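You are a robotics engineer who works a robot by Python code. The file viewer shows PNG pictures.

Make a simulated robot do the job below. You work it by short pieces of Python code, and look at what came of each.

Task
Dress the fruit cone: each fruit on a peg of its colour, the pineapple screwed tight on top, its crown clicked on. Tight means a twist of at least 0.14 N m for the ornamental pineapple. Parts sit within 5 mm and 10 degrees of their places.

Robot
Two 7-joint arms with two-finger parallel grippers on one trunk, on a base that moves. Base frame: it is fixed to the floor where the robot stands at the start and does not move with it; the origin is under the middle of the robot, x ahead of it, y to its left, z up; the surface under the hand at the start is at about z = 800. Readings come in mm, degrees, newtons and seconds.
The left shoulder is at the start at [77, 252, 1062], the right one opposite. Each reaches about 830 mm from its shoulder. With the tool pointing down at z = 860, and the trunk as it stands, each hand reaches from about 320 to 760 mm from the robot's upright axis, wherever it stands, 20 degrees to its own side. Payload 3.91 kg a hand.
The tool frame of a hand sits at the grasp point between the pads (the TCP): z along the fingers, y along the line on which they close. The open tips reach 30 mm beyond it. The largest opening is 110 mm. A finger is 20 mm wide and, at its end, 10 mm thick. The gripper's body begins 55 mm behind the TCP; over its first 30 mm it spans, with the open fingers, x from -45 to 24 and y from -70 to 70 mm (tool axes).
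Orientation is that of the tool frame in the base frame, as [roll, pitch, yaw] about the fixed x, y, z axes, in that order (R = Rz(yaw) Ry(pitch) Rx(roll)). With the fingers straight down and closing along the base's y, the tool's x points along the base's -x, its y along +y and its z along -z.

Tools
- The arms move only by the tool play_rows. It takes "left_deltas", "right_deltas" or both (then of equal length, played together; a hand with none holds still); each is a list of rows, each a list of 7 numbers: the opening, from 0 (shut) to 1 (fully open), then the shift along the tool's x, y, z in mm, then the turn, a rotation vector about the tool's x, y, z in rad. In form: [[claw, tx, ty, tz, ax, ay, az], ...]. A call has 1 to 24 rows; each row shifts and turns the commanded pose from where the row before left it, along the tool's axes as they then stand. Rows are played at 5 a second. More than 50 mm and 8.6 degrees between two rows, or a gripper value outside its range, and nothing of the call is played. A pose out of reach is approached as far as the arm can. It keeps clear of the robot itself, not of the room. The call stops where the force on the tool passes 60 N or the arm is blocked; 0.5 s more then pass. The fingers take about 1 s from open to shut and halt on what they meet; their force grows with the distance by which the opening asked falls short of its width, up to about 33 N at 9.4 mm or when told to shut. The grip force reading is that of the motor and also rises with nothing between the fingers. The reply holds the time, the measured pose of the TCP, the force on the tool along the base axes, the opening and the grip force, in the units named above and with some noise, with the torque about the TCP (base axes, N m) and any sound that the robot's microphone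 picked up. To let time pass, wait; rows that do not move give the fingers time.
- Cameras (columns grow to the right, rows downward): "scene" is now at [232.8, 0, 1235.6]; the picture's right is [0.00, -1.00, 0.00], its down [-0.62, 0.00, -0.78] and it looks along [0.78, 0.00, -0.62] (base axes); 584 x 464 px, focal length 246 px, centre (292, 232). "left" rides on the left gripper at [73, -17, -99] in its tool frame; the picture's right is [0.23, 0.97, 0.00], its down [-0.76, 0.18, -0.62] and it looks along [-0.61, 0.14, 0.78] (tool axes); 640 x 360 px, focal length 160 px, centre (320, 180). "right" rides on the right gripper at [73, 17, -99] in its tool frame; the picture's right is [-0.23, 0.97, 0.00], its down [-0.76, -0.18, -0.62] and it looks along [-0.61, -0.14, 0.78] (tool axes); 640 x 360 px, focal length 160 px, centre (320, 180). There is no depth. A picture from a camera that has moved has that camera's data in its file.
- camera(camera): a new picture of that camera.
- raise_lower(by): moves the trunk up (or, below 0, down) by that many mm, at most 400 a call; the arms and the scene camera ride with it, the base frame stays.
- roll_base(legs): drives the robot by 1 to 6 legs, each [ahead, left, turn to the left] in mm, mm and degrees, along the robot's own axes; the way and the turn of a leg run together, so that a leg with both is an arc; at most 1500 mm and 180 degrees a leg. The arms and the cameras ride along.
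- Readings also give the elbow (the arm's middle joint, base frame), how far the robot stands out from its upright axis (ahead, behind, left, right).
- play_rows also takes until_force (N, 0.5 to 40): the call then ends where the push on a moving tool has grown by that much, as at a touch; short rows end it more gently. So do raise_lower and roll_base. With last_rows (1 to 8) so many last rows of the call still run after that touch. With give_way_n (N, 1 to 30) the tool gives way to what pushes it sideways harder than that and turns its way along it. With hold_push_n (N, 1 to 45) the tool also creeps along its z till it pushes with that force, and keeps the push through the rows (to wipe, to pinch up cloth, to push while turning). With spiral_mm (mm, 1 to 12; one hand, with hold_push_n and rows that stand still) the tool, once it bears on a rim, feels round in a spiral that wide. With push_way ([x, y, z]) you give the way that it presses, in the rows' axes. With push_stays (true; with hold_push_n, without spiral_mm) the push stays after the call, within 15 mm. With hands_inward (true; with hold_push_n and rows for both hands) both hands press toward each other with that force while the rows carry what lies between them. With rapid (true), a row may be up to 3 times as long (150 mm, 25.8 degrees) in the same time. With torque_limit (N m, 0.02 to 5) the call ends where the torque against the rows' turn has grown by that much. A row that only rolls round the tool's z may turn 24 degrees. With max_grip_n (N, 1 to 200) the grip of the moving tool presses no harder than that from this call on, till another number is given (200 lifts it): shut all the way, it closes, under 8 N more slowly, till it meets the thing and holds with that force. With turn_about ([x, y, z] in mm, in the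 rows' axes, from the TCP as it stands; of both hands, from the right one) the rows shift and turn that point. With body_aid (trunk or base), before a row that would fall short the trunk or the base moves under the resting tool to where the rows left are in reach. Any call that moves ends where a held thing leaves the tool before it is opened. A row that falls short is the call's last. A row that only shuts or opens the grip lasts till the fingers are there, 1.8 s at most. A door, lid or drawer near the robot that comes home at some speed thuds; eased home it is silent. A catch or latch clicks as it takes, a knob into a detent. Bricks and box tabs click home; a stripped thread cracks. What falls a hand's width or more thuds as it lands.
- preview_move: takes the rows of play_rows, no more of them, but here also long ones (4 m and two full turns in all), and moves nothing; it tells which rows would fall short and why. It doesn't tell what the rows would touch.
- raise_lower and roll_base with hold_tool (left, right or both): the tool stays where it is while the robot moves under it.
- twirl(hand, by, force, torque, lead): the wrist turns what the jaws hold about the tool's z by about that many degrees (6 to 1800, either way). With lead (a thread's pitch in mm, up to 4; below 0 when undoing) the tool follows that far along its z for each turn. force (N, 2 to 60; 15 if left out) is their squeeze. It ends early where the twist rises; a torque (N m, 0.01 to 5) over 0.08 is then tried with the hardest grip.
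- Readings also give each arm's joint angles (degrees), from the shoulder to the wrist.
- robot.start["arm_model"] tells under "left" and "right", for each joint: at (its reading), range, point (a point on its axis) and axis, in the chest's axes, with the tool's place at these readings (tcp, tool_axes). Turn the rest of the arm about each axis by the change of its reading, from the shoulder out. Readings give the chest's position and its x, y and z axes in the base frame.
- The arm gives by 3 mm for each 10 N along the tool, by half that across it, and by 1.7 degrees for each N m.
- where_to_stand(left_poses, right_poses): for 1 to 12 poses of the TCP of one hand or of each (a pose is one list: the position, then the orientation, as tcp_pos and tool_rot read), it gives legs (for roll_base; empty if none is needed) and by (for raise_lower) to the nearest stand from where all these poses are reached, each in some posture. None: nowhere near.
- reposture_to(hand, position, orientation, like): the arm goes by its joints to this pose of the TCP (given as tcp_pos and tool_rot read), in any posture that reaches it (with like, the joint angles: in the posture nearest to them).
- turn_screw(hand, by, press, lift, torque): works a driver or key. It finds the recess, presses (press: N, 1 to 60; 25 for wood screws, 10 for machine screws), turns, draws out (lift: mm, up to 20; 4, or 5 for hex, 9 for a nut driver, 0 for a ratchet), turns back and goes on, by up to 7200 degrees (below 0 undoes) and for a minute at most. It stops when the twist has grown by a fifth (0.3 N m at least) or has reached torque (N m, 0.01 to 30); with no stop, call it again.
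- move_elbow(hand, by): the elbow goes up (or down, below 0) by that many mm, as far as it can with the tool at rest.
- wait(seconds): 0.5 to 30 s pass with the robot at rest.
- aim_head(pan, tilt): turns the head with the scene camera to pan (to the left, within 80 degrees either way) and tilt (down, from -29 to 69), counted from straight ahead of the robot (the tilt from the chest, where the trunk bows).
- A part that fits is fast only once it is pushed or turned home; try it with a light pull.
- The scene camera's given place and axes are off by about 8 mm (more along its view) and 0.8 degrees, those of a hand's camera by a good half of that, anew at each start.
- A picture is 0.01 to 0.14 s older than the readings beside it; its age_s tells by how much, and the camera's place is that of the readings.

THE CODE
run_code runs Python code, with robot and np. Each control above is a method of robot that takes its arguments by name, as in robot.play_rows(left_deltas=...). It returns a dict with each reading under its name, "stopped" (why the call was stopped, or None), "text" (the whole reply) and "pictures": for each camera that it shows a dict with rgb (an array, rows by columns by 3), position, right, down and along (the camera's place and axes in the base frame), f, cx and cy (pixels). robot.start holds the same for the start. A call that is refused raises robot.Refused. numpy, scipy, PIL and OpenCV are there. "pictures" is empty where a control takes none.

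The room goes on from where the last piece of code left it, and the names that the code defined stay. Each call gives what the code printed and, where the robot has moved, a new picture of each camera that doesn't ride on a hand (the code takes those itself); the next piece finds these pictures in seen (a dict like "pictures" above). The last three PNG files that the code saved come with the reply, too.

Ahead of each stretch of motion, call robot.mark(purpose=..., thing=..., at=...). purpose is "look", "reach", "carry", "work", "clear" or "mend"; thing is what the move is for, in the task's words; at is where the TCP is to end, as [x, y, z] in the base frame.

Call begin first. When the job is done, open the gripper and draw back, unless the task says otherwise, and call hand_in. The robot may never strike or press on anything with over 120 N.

Request:
begin()

```text
The code runs in /workdir/runs/start0.
time: 0.0
left_tcp_pos: [324.5, 171.4, 1111.6]
left_tool_rot: [-179.9, 0.0, 180.0]
left_contact_force: [0.1, 0.2, -0.8]
left_wrist_torque: [0.07, -0.01, -0.01]
left_opening: 109.9
left_grip_force: 0.1
left_joint angles: [147.1, 42.2, -67.8, 124.1, 129.0, -108.9, 92.5]
left_elbow: [312.4, 457.2, 1181.9]
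right_tcp_pos: [465.7, -140.6, 1101.7]
right_tool_rot: [-180.0, 0.0, -179.9]
right_contact_force: [0.1, 0.4, 0.2]
right_wrist_torque: [-0.01, 0.02, 0.0]
right_opening: 110.0
right_grip_force: 0.1
right_joint angles: [137.7, 30.5, -69.7, 97.9, -71.2, 115.2, -105.9]
right_elbow: [362.6, -394.7, 1151.1]
trunk travel left (down, up): [-325.0, 189.0]
robot x, y, heading: [-0.0, -1.2, 0.1]
stands out: [512.0, 311.0, 528.0, 471.0]
chest position: [60.2, -0.3, 1072.4]
chest axes: [[0.8457, 0.0, -0.5337], [0.0, 1.0, 0.0], [0.5337, 0.0, 0.8457]]
head pan, tilt: [0.0, 38.6]
at 0 s; pictures: scene
```

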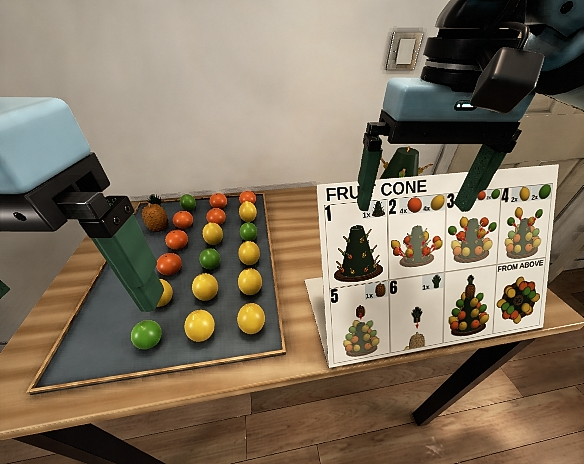

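```python
from PIL import Image
import json
print(robot.start.keys())
print(robot.start['arm_model'])
def save(p,name,scale=1,crop=None):
    im=Image.fromarray(p['rgb'])
    if crop: im=im.crop(crop)
    if scale!=1: im=im.resize((int(im.width*scale),int(im.height*scale)),Image.LANCZOS)
    im.save(name)
def cam(c):
    r=robot.camera(camera=c)
    return r['pictures'][c]
S0=cam('scene');L0=cam('left');R0=cam('right')
for p in (S0,L0,R0): print({k:v for k,v in p.items() if k!='rgb'})
save(S0,'s.png',5,(310,130,570,380));save(L0,'l.png',2);save(R0,'r.png',2)
```

```text
dict_keys(['stopped', 'text', 'time', 'left_tcp_pos', 'left_tool_rot', 'left_contact_force', 'left_wrist_torque', 'left_opening', 'left_grip_force', 'left_joint angles', 'left_elbow', 'right_tcp_pos', 'right_tool_rot', 'right_contact_force', 'right_wrist_torque', 'right_opening', 'right_grip_force', 'right_joint angles', 'right_elbow', 'trunk travel left (down, up)', 'robot x, y, heading', 'stands out', 'chest position', 'chest axes', 'head pan, tilt', 'pictures', 'arm_model'])
{'left': {'at': [147.05, 42.19, -67.83, 124.11, 129.05, -108.93, 92.51], 'range': [[-66.0, 170.0], [-23.0, 147.0], [-147.0, 147.0], [2.0, 144.0], [-164.0, 164.0], [-115.0, 115.0], [-172.0, 172.0]], 'point': [[20.0, 182.0, 0.0], [20.0, 252.0, 0.0], [60.2, 319.1, 62.1], [154.7, 454.9, 228.7], [144.7, 367.2, 281.3], [101.2, 169.9, 334.3], [130.5, 169.8, 287.7]], 'axis': [[0.0, -1.0, 0.0], [-0.8392, 0.0, 0.5438], [-0.4029, -0.6716, -0.6218], [0.915, -0.2796, -0.2909], [0.2082, 0.9447, -0.2534], [-0.8448, 0.0431, -0.5333], [-0.5337, 0.001, 0.8457]], 'slides': [False, False, False, False, False, False, False], 'tcp': [202.6, 169.7, 173.6], 'tool_axes': [[-0.8457, -0.0007, -0.5337], [-0.0001, 1.0, -0.0012], [0.5337, -0.001, -0.8457]]}, 'right':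 {'at': [137.73, 30.54, -69.72, 97.94, -71.22, 115.16, -105.94], 'range': [[-66.0, 170.0], [-23.0, 147.0], [-147.0, 147.0], [2.0, 144.0], [-164.0, 164.0], [-115.0, 115.0], [-172.0, 172.0]], 'point': [[20.0, -182.0, 0.0], [20.0, -252.0, 0.0], [77.8, -302.7, 63.6], [214.7, -396.9, 229.7], [230.6, -323.1, 299.4], [227.1, -141.3, 402.3], [256.5, -141.3, 355.7]], 'axis': [[0.0, -1.0, 0.0], [0.74, 0.0, -0.6726], [0.5793, -0.5082, 0.6373], [-0.8126, -0.2986, 0.5005], [-0.0166, 0.8703, 0.4922], [-0.8132, 0.2747, -0.5131], [0.5336, 0.0, -0.8457]], 'slides': [False, False, False, False, False, False, False], 'tcp': [328.5, -141.3, 241.6], 'tool_axes': [[-0.8457, 0.0001, -0.5336], [0.0001, 1.0, 0.0001], [0.5336, 0.0, -0.8457]]}}
{'position': array([ 232.8,    0. , 1235.6]), 'right': array([ 0., -1.,  0.]), 'down': array([-0.624 ,  0.    , -0.7815]), 'along': array([ 0.7815,  0.    , -0.624 ]), 'f': 246.1, 'cx': 292.0, 'cy': 232.0, 'age_s': 0.017}
{'position': array([ 249.3,  152.2, 1209.7]), 'right': array([-2.290e-01,  9.734e-01, -9.000e-04]), 'down': array([0.761 , 0.1796, 0.6233]), 'along': array([ 0.607 ,  0.142 , -0.7819]), 'f': 160.1, 'cx': 320.0, 'cy': 180.0, 'age_s': 0.034}
{'position': array([ 393.3, -123.3, 1201.5]), 'right': array([ 0.2265,  0.974 , -0.0019]), 'down': array([ 0.7616, -0.1759,  0.6237]), 'along': array([ 0.6072, -0.1428, -0.7817]), 'f': 160.1, 'cx': 320.0, 'cy': 180.0, 'age_s': 0.043}
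at 0 s; pictures: s.png, l.png, r.png
```

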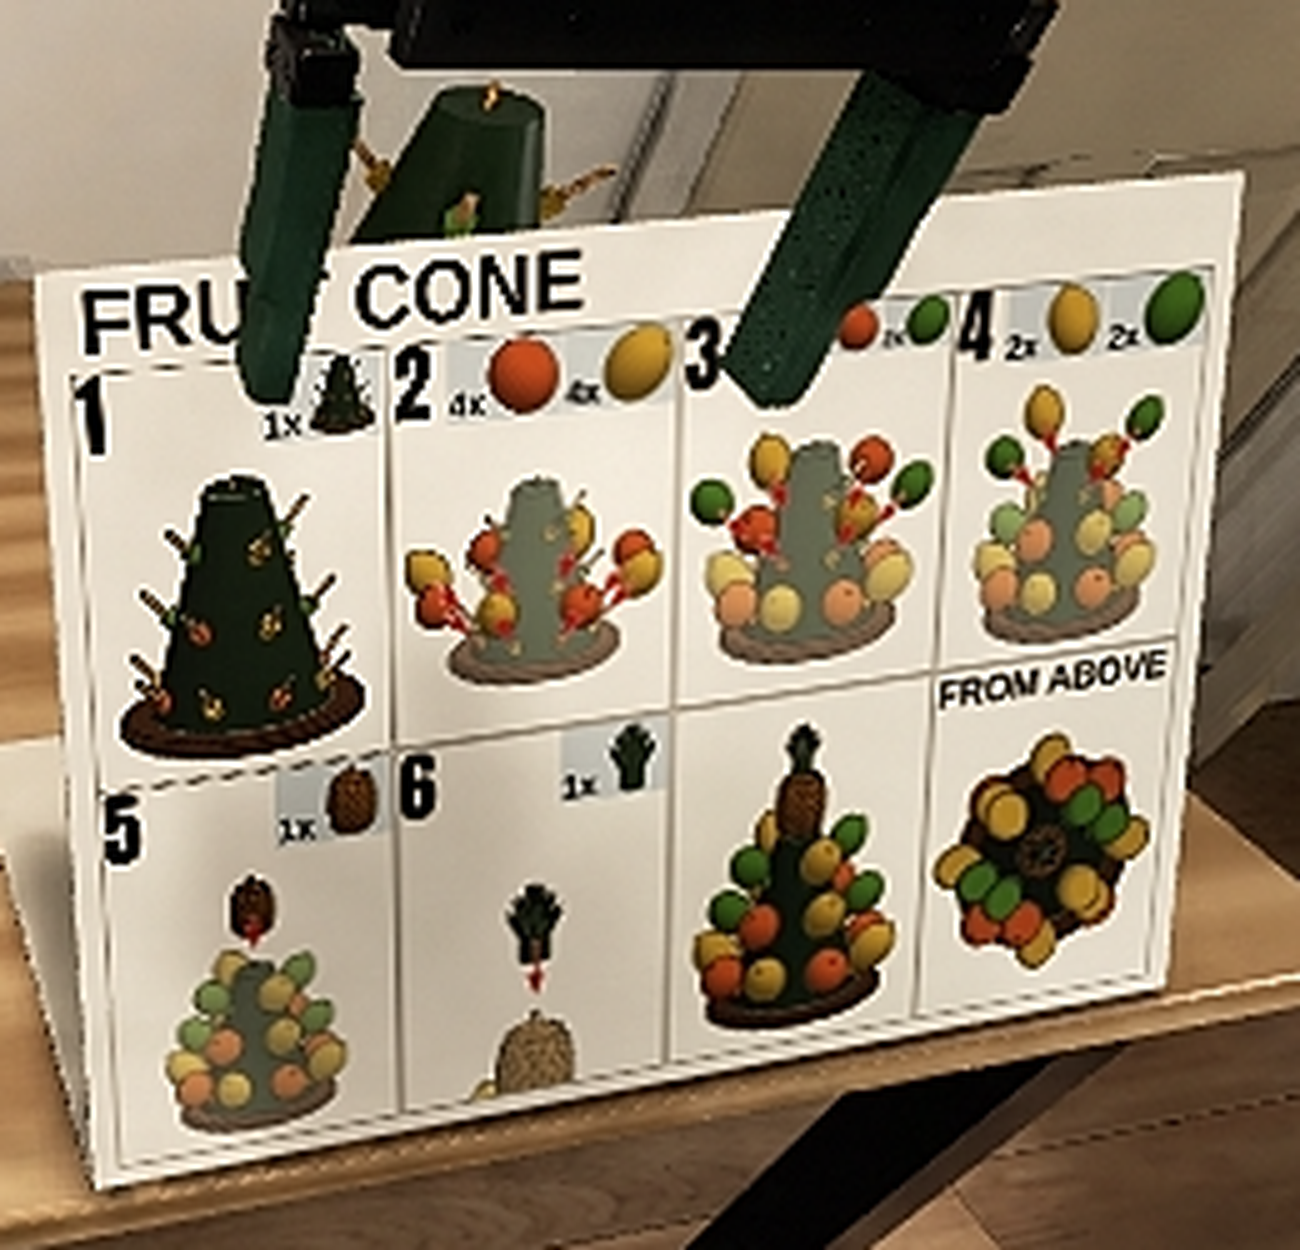

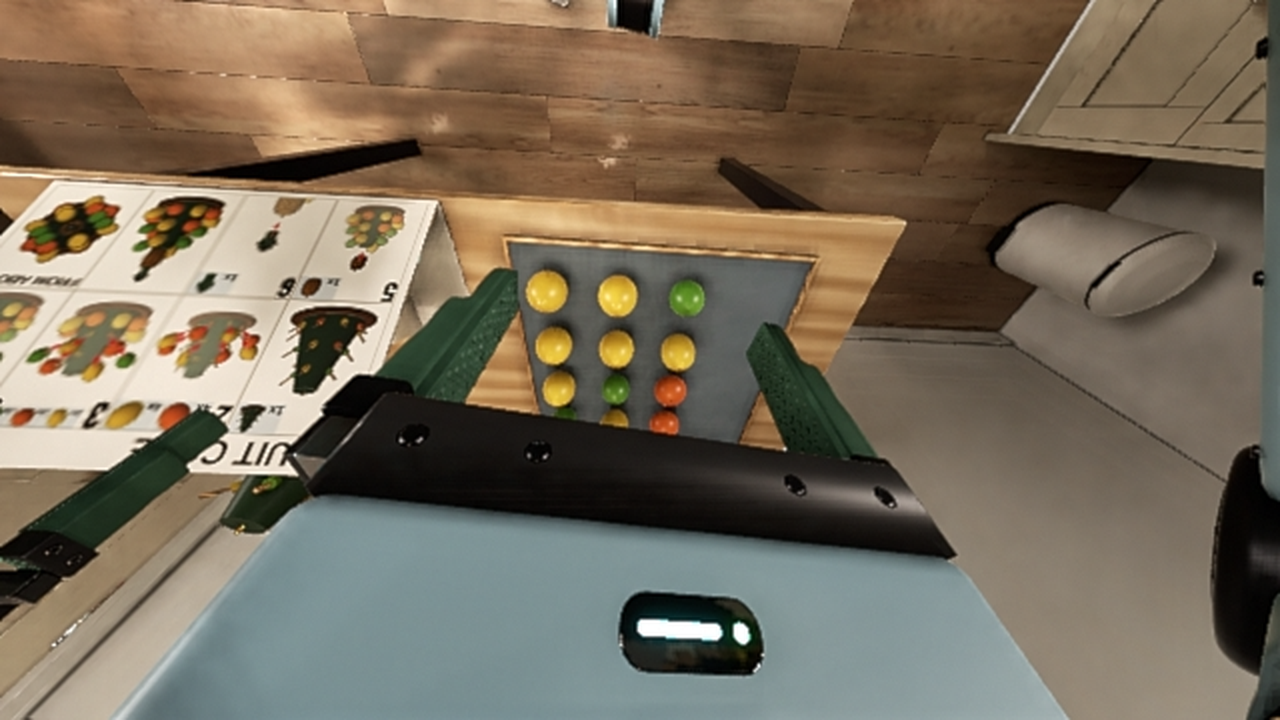

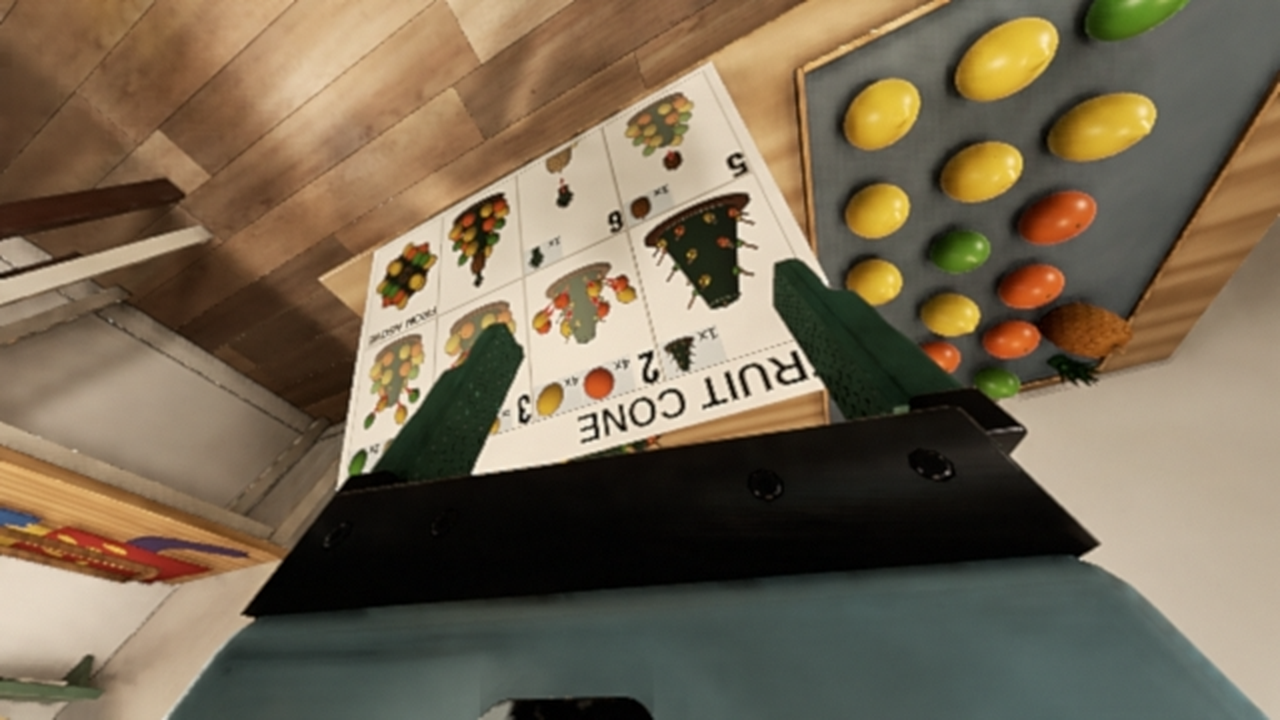

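```python
def ray(p,u,v):
    d=p['along']+p['right']*(u-p['cx'])/p['f']+p['down']*(v-p['cy'])/p['f']
    return np.array(p['position'],float),d/np.linalg.norm(d)
def atz(p,u,v,z):
    o,d=ray(p,u,v); return o+d*(z-o[2])/d[2]
def proj(p,X):
    X=np.asarray(X,float)-p['position']
    z=X@p['along']
    return np.stack([p['cx']+p['f']*(X@p['right'])/z,p['cy']+p['f']*(X@p['down'])/z],-1)
def tri(rays):
    A=np.zeros((3,3));b=np.zeros(3)
    for o,d in rays:
        M=np.eye(3)-np.outer(d,d);A+=M;b+=M@o
    X=np.linalg.solve(A,b)
    return X,[np.linalg.norm(np.cross(X-o,d)) for o,d in rays]
for n,uv in dict(trayFL=(28,392),trayFR=(286,353),trayBR=(265,191),cardFL=(329,367),cardFR=(544,327),tableFL=(0,431),tableFR=(584,320),tableBack=(290,186)).items():
    print(n,atz(S0,*uv,800).round())
print('cardTL',tri([ray(S0,317,184),ray(L0,187,236)]))
print('cone top',tri([ray(S0,408,149),ray(L0,120,264)]))
print('lemon',tri([ray(S0,251,319),ray(L0,273,145),ray(R0,441,57)]))
print('lemon',tri([ray(S0,199,325),ray(L0,308.5,147.5),ray(R0,503,29)]))
print('cardFL',tri([ray(S0,329,367),ray(L0,219,100),ray(R0,355,31.5)]))
print('cardFR',tri([ray(S0,544,327),ray(L0,26,91),ray(R0,187,126)]))
print('trayFR',tri([ray(S0,286,353),ray(L0,252,118),ray(R0,398,35)]))
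save(S0,'s.png',6,(120,180,290,360))
save(R0,'r.png',5,(400,0,640,220))
```

```text
trayFL [377. 413. 800.]
trayFR [438.  11. 800.]
trayBR [1014.   97.  800.]
cardFL [415. -62. 800.]
cardFR [ 487. -482.  800.]
tableFL [329. 412. 800.]
tableFR [ 502. -572.  800.]
tableBack [1051.    7.  800.]
cardTL (array([ 593.13438948,  -40.85582697, 1037.55919815]), [np.float64(8.78231018652319), np.float64(8.782310186523372)])
cone top (array([ 826.09577237, -283.19521702, 1013.59070529]), [np.float64(6.05154301341388), np.float64(6.051543013413821)])
lemon (array([451.05204277,  74.63807609, 860.8495026 ]), [np.float64(14.459664915383332), np.float64(10.47304141406303), np.float64(5.582416825259897)])
lemon (array([435.94264702, 157.37032724, 865.58484234]), [np.float64(16.173447990818147), np.float64(11.633781545967006), np.float64(6.5885430650014705)])
cardFL (array([387.28015332, -54.7160905 , 826.59939151]), [np.float64(15.184838553280715), np.float64(10.80773606896772), np.float64(8.788683071289501)])
cardFR (array([ 459.03509653, -447.74242648,  830.90829965]), [np.float64(9.44093463939214), np.float64(7.8202037223173635), np.float64(9.146428648611364)])
trayFR (array([408.7163469 ,  15.40930496, 828.96330167]), [np.float64(15.17493495004047), np.float64(10.813471338167272), np.float64(8.199067497616747)])
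at 0 s; pictures: s.png, r.png
```

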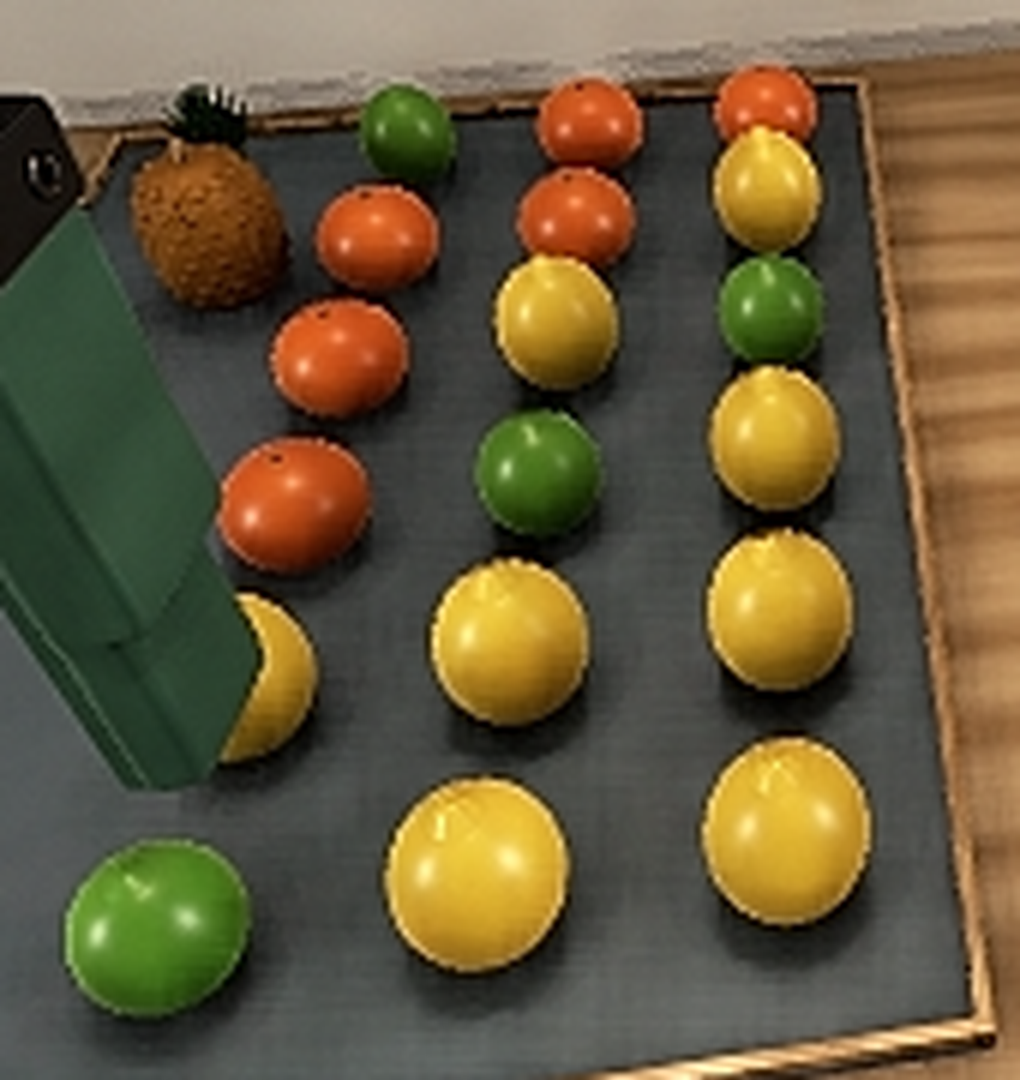

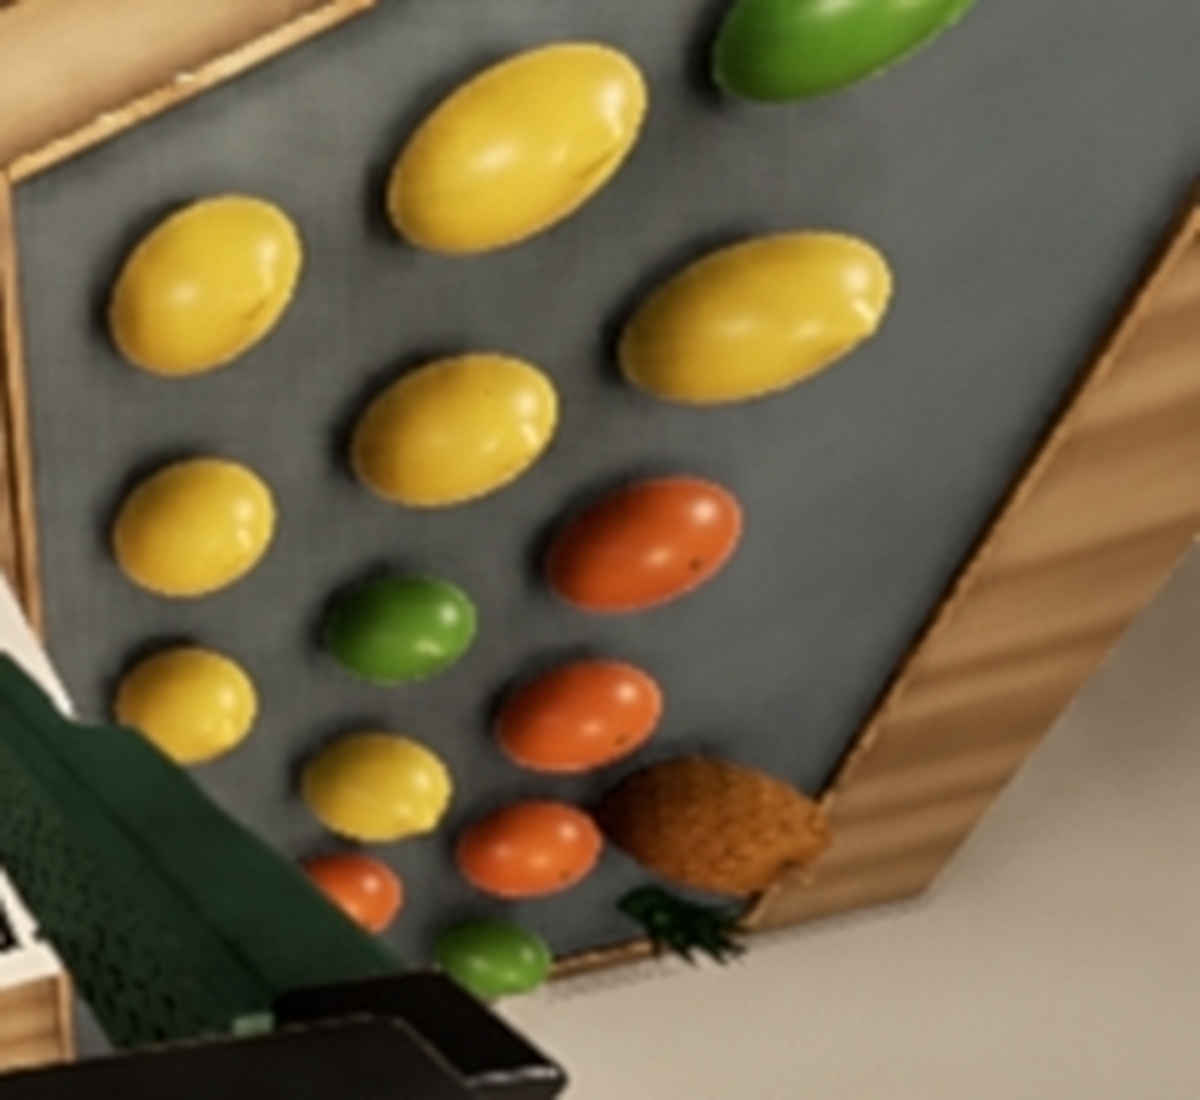

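```python
for n,uv in dict(white_leg=(103,117),brown_leg=(90,97),corner=(64,147),door_foot=(166,212),tableFR=(160,138)).items():
    print(n,atz(R0,*uv,0).round(), atz(R0,*uv,815).round())
for n,uv in dict(legR=(208,74),legL=(362,81),bin=(500,125),wall=(500,168),wall2=(425,166),cab=(495,68),base=(317,17),tFL=(452,109)).items():
    print(n,atz(L0,*uv,0).round(), atz(L0,*uv,815).round())
for n,uv in dict(legR=(418,423),door=(560,274),door2=(583,268)).items():
    print(n,atz(S0,*uv,0).round())
save(S0,'s.png',2.5)
save(L0,'l.png',6,(60,200,200,290))
```

```text
white_leg [  394. -1758.     0.] [ 393. -649.  815.]
brown_leg [  270. -1705.     0.] [ 354. -632.  815.]
corner [  510. -2327.     0.] [ 431. -832.  815.]
door_foot [ 1386. -2168.     0.] [ 713. -781.  815.]
tableFR [  624. -1486.     0.] [ 467. -562.  815.]
legR [ 516. -514.    0.] [336. -65. 815.]
legL [328. 449.   0.] [275. 249. 815.]
bin [ 356. 1577.    0.] [284. 617. 815.]
wall [ 676. 1935.    0.] [388. 734. 815.]
wall2 [ 813. 1257.    0.] [433. 513. 815.]
cab [  75. 1224.    0.] [192. 502. 815.]
base [110. 102.   0.] [204. 136. 815.]
tFL [ 341. 1140.    0.] [279. 475. 815.]
legR [ 531. -514.    0.]
door [ 1334. -1777.     0.]
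door2 [ 1388. -1979.     0.]
at 0 s; pictures: s.png, l.png
```

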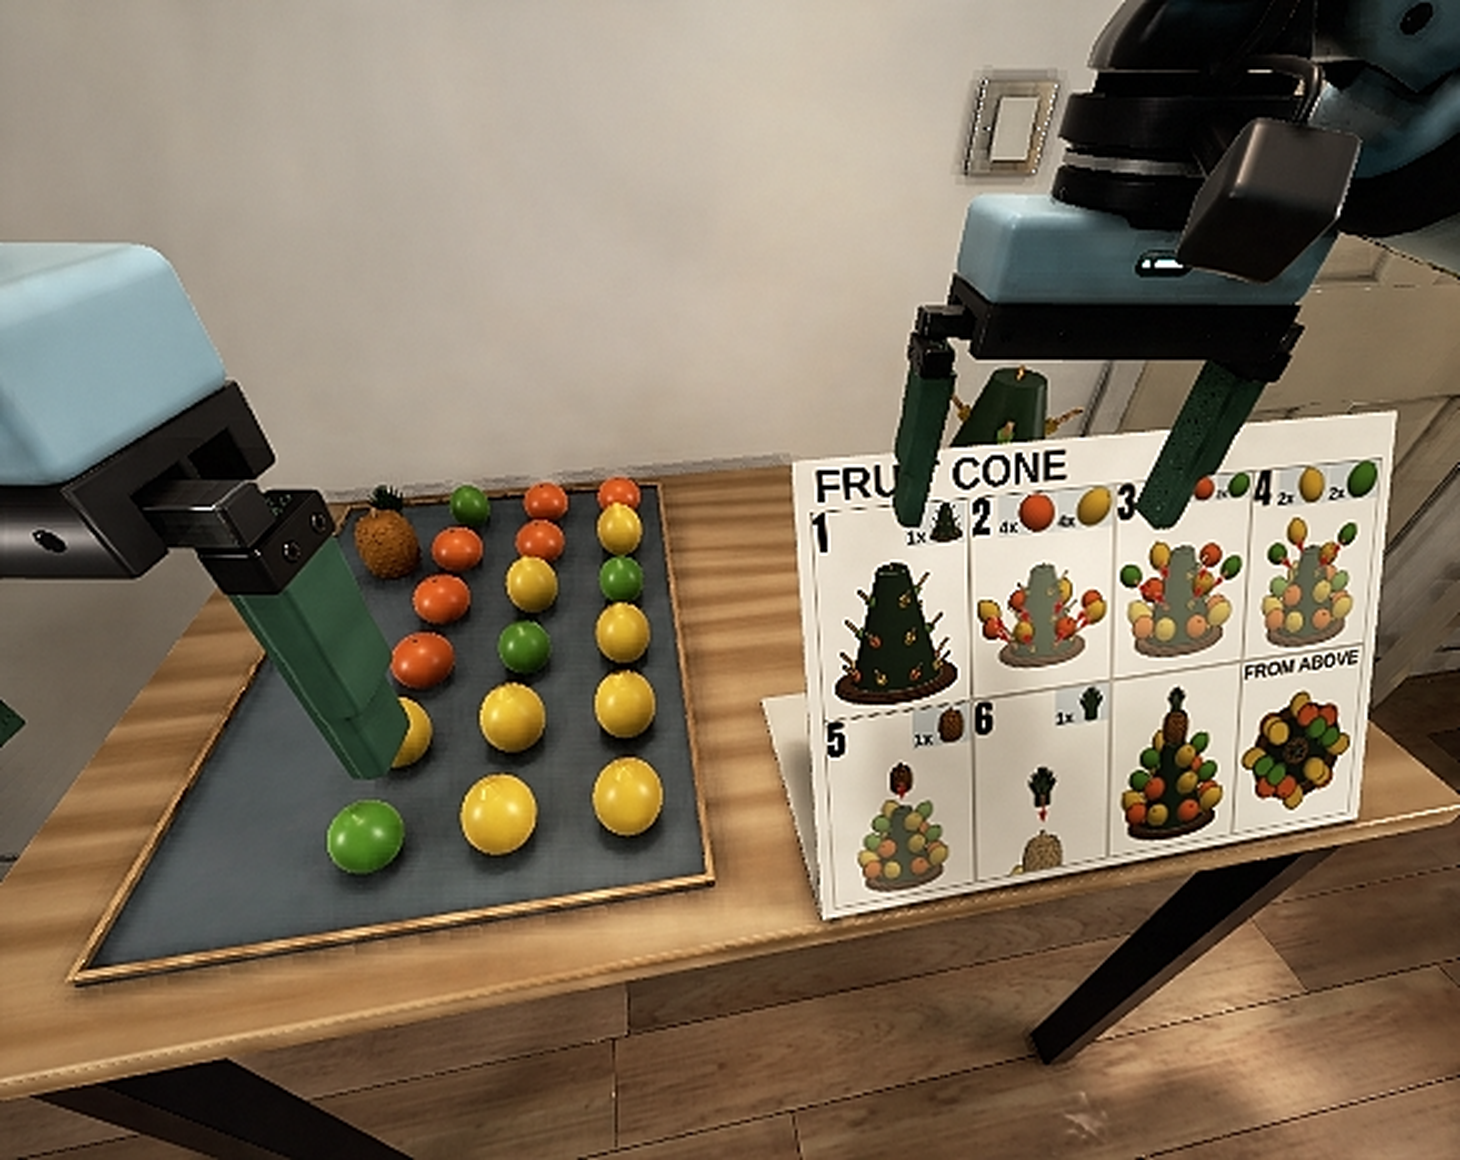

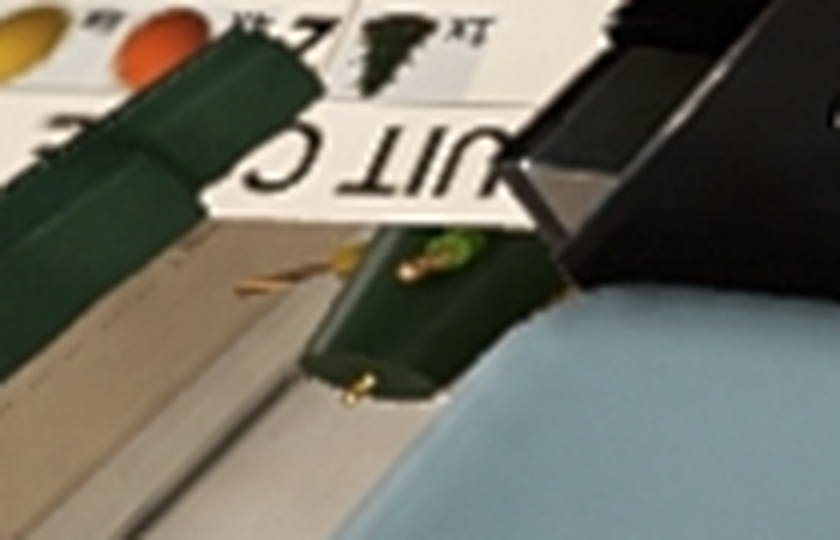

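```python
from scipy.spatial.transform import Rotation as Rot
import time, pickle
r=robot.camera(camera='left')
print(r.keys()); print(r['text'])
def camavg(c,n=6):
    ps=[];rs=[]
    for i in range(n):
        r=robot.camera(camera=c); ps.append(r['pictures'][c]); rs.append(r)
    p=dict(ps[0])
    p['rgb']=np.mean([q['rgb'].astype(float) for q in ps],0).round().astype(np.uint8)
    p['position']=np.mean([q['position'] for q in ps],0)
    M=np.mean([np.stack([q['right'],q['down'],q['along']],1) for q in ps],0)
    U,_,Vt=np.linalg.svd(M);M=U@Vt
    p['right'],p['down'],p['along']=M.T
    p['cam']=c
    p['sd']=np.std([q['position'] for q in ps],0)
    p['sda']=np.std([q['along'] for q in ps],0)
    return p,rs
t=time.time()
for c in ('scene','left','right'):
    p,rs=camavg(c)
    print(c,p['position'],p['sd'],p['sda'],[r.get('time') for r in rs])
    globals()[c[0].upper()+'0']=p
print(time.time()-t)
save(S0,'s.png',5,(310,130,570,380))
```

```text
dict_keys(['stopped', 'text', 'taken', 'pictures'])
taken
scene [ 232.8    0.  1235.6] [2.84217094e-14 0.00000000e+00 2.27373675e-13] [0. 0. 0.] [None, None, None, None, None, None]
left [ 249.3  152.2 1209.7] [2.84217094e-14 2.84217094e-14 0.00000000e+00] [1.11022302e-16 0.00000000e+00 1.11022302e-16] [None, None, None, None, None, None]
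right [ 393.3 -123.3 1201.5] [0. 0. 0.] [1.11022302e-16 0.00000000e+00 0.00000000e+00] [None, None, None, None, None, None]
10.689265251159668
at 0 s; pictures: s.png
```

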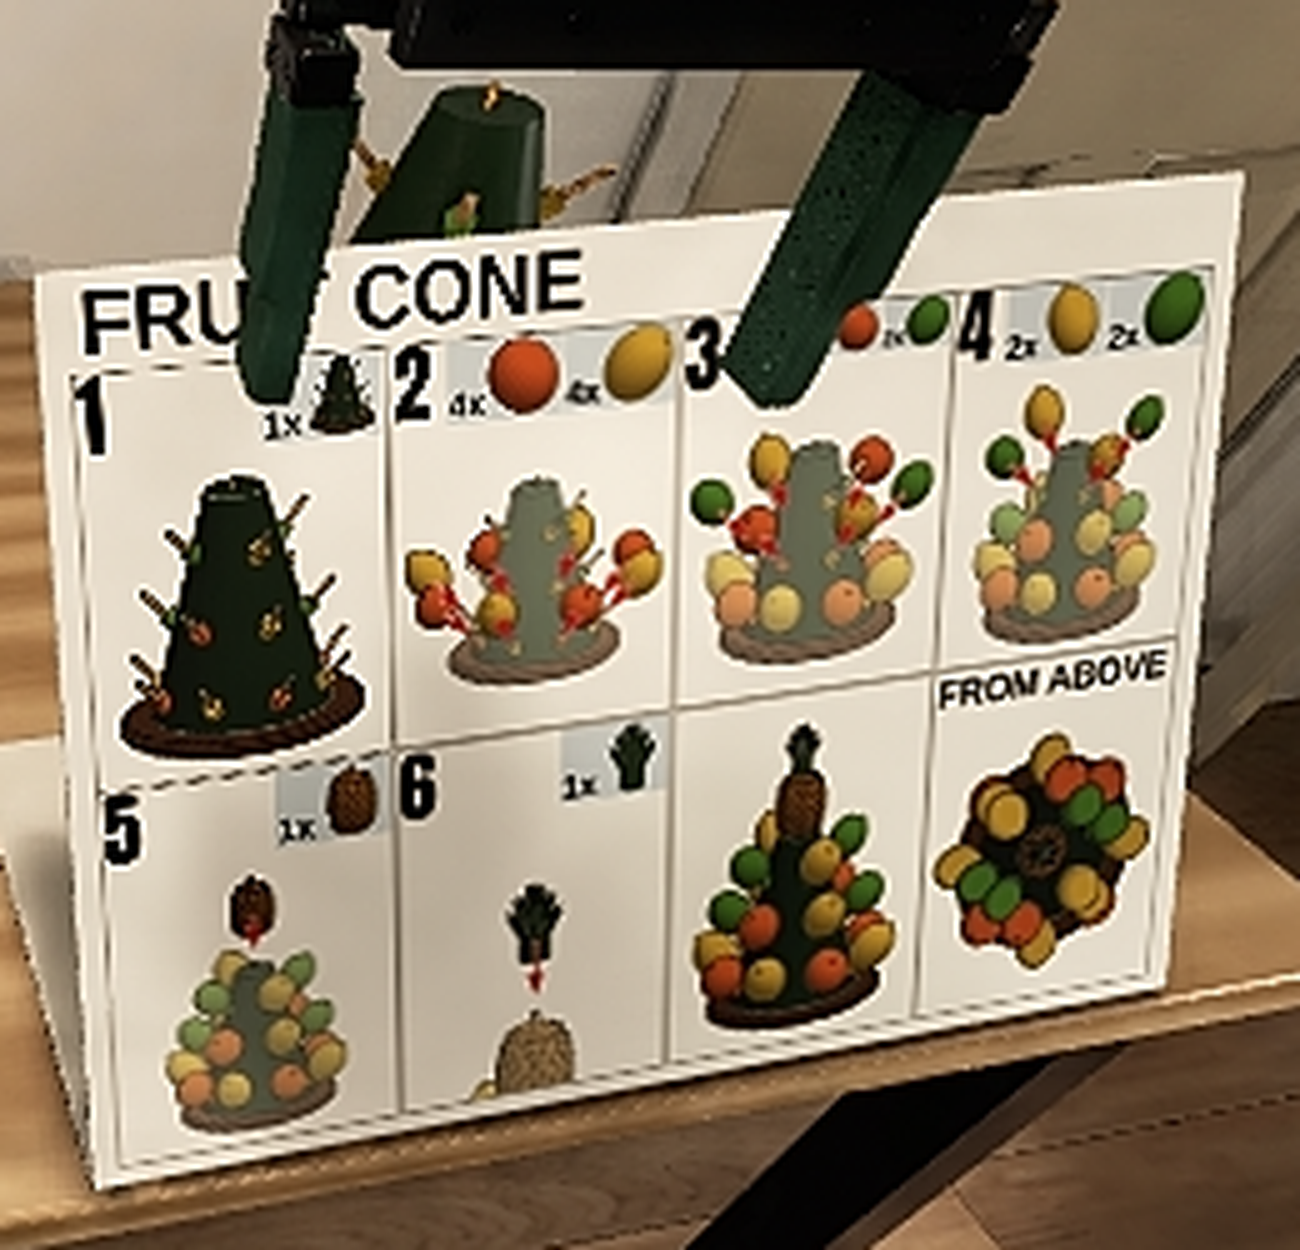

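```python
LOG=[];VIEWS={}
def rec(r,show=True):
    global last
    last=r; LOG.append({k:v for k,v in r.items() if k!='pictures'})
    if show: print(r['text'])
    return r
last=robot.start; LOG.append({k:v for k,v in last.items() if k!='pictures'})
def shot(name,c):
    p=cam(c); p=dict(p); p['cam']=c; p['state']=LOG[-1]; VIEWS[name]=p; return p
for n,p in (('S0',S0),('L0',L0),('R0',R0)):
    p['state']=LOG[0]; VIEWS[n]=p
robot.mark(purpose='look',thing='fruit cone',at=[466,-141,1270])
r=rec(robot.raise_lower(by=170))
S1=shot('S1','scene');L1=shot('L1','left');R1=shot('R1','right')
for p in (S1,L1,R1): print({k:v for k,v in p.items() if k not in('rgb','state')})
save(S1,'s.png',2.5);save(L1,'l.png',2);save(R1,'r.png',2)
```

```text
time: 2.6
left_tcp_pos: [325.6, 169.3, 1280.4]
left_tool_rot: [-179.9, 0.0, 180.0]
left_contact_force: [-0.2, -0.2, 0.9]
left_wrist_torque: [0.02, -0.01, -0.02]
left_opening: 109.9
left_grip_force: 0.1
left_joint angles: [118.5, 39.3, -65.2, 116.3, 119.3, -114.1, 86.3]
left_elbow: [280.9, 441.4, 1330.7]
right_tcp_pos: [467.4, -141.0, 1269.8]
right_tool_rot: [-180.0, -0.1, -179.9]
right_contact_force: [-0.1, 0.9, 0.1]
right_wrist_torque: [-0.03, -0.01, 0.01]
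right_opening: 110.0
right_grip_force: 0.1
right_joint angles: [116.0, 26.6, -71.6, 85.8, -78.2, 115.1, -116.0]
right_elbow: [320.2, -376.2, 1326.7]
trunk travel left (down, up): [-495.0, 19.0]
robot x, y, heading: [0.1, -1.2, 0.1]
stands out: [518.0, 280.0, 516.0, 452.0]
chest position: [1.1, -0.4, 1245.9]
chest axes: [[0.9775, 0.0, -0.2108], [0.0, 1.0, 0.0], [0.2108, 0.0, 0.9775]]
head pan, tilt: [0.0, 38.6]
{'position': array([ 133.8,    0. , 1428.7]), 'right': array([ 0., -1.,  0.]), 'down': array([-0.6249,  0.    , -0.7807]), 'along': array([ 0.7807,  0.    , -0.6249]), 'f': 246.1, 'cx': 292.0, 'cy': 232.0, 'age_s': 0.042, 'cam': 'scene'}
{'position': array([ 251.6,  152.5, 1378.7]), 'right': array([-2.263e-01,  9.741e-01, -6.000e-04]), 'down': array([0.7623, 0.1774, 0.6225]), 'along': array([ 0.6064,  0.1403, -0.7826]), 'f': 160.1, 'cx': 320.0, 'cy': 180.0, 'age_s': 0.025, 'cam': 'left'}
{'position': array([ 396.1, -124.2, 1369. ]), 'right': array([ 0.2278,  0.9737, -0.0011]), 'down': array([ 0.7618, -0.1775,  0.6231]), 'along': array([ 0.6065, -0.1428, -0.7822]), 'f': 160.1, 'cx': 320.0, 'cy': 180.0, 'age_s': 0.034, 'cam': 'right'}
at 3 s; pictures: scene, s.png, l.png, r.png
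```

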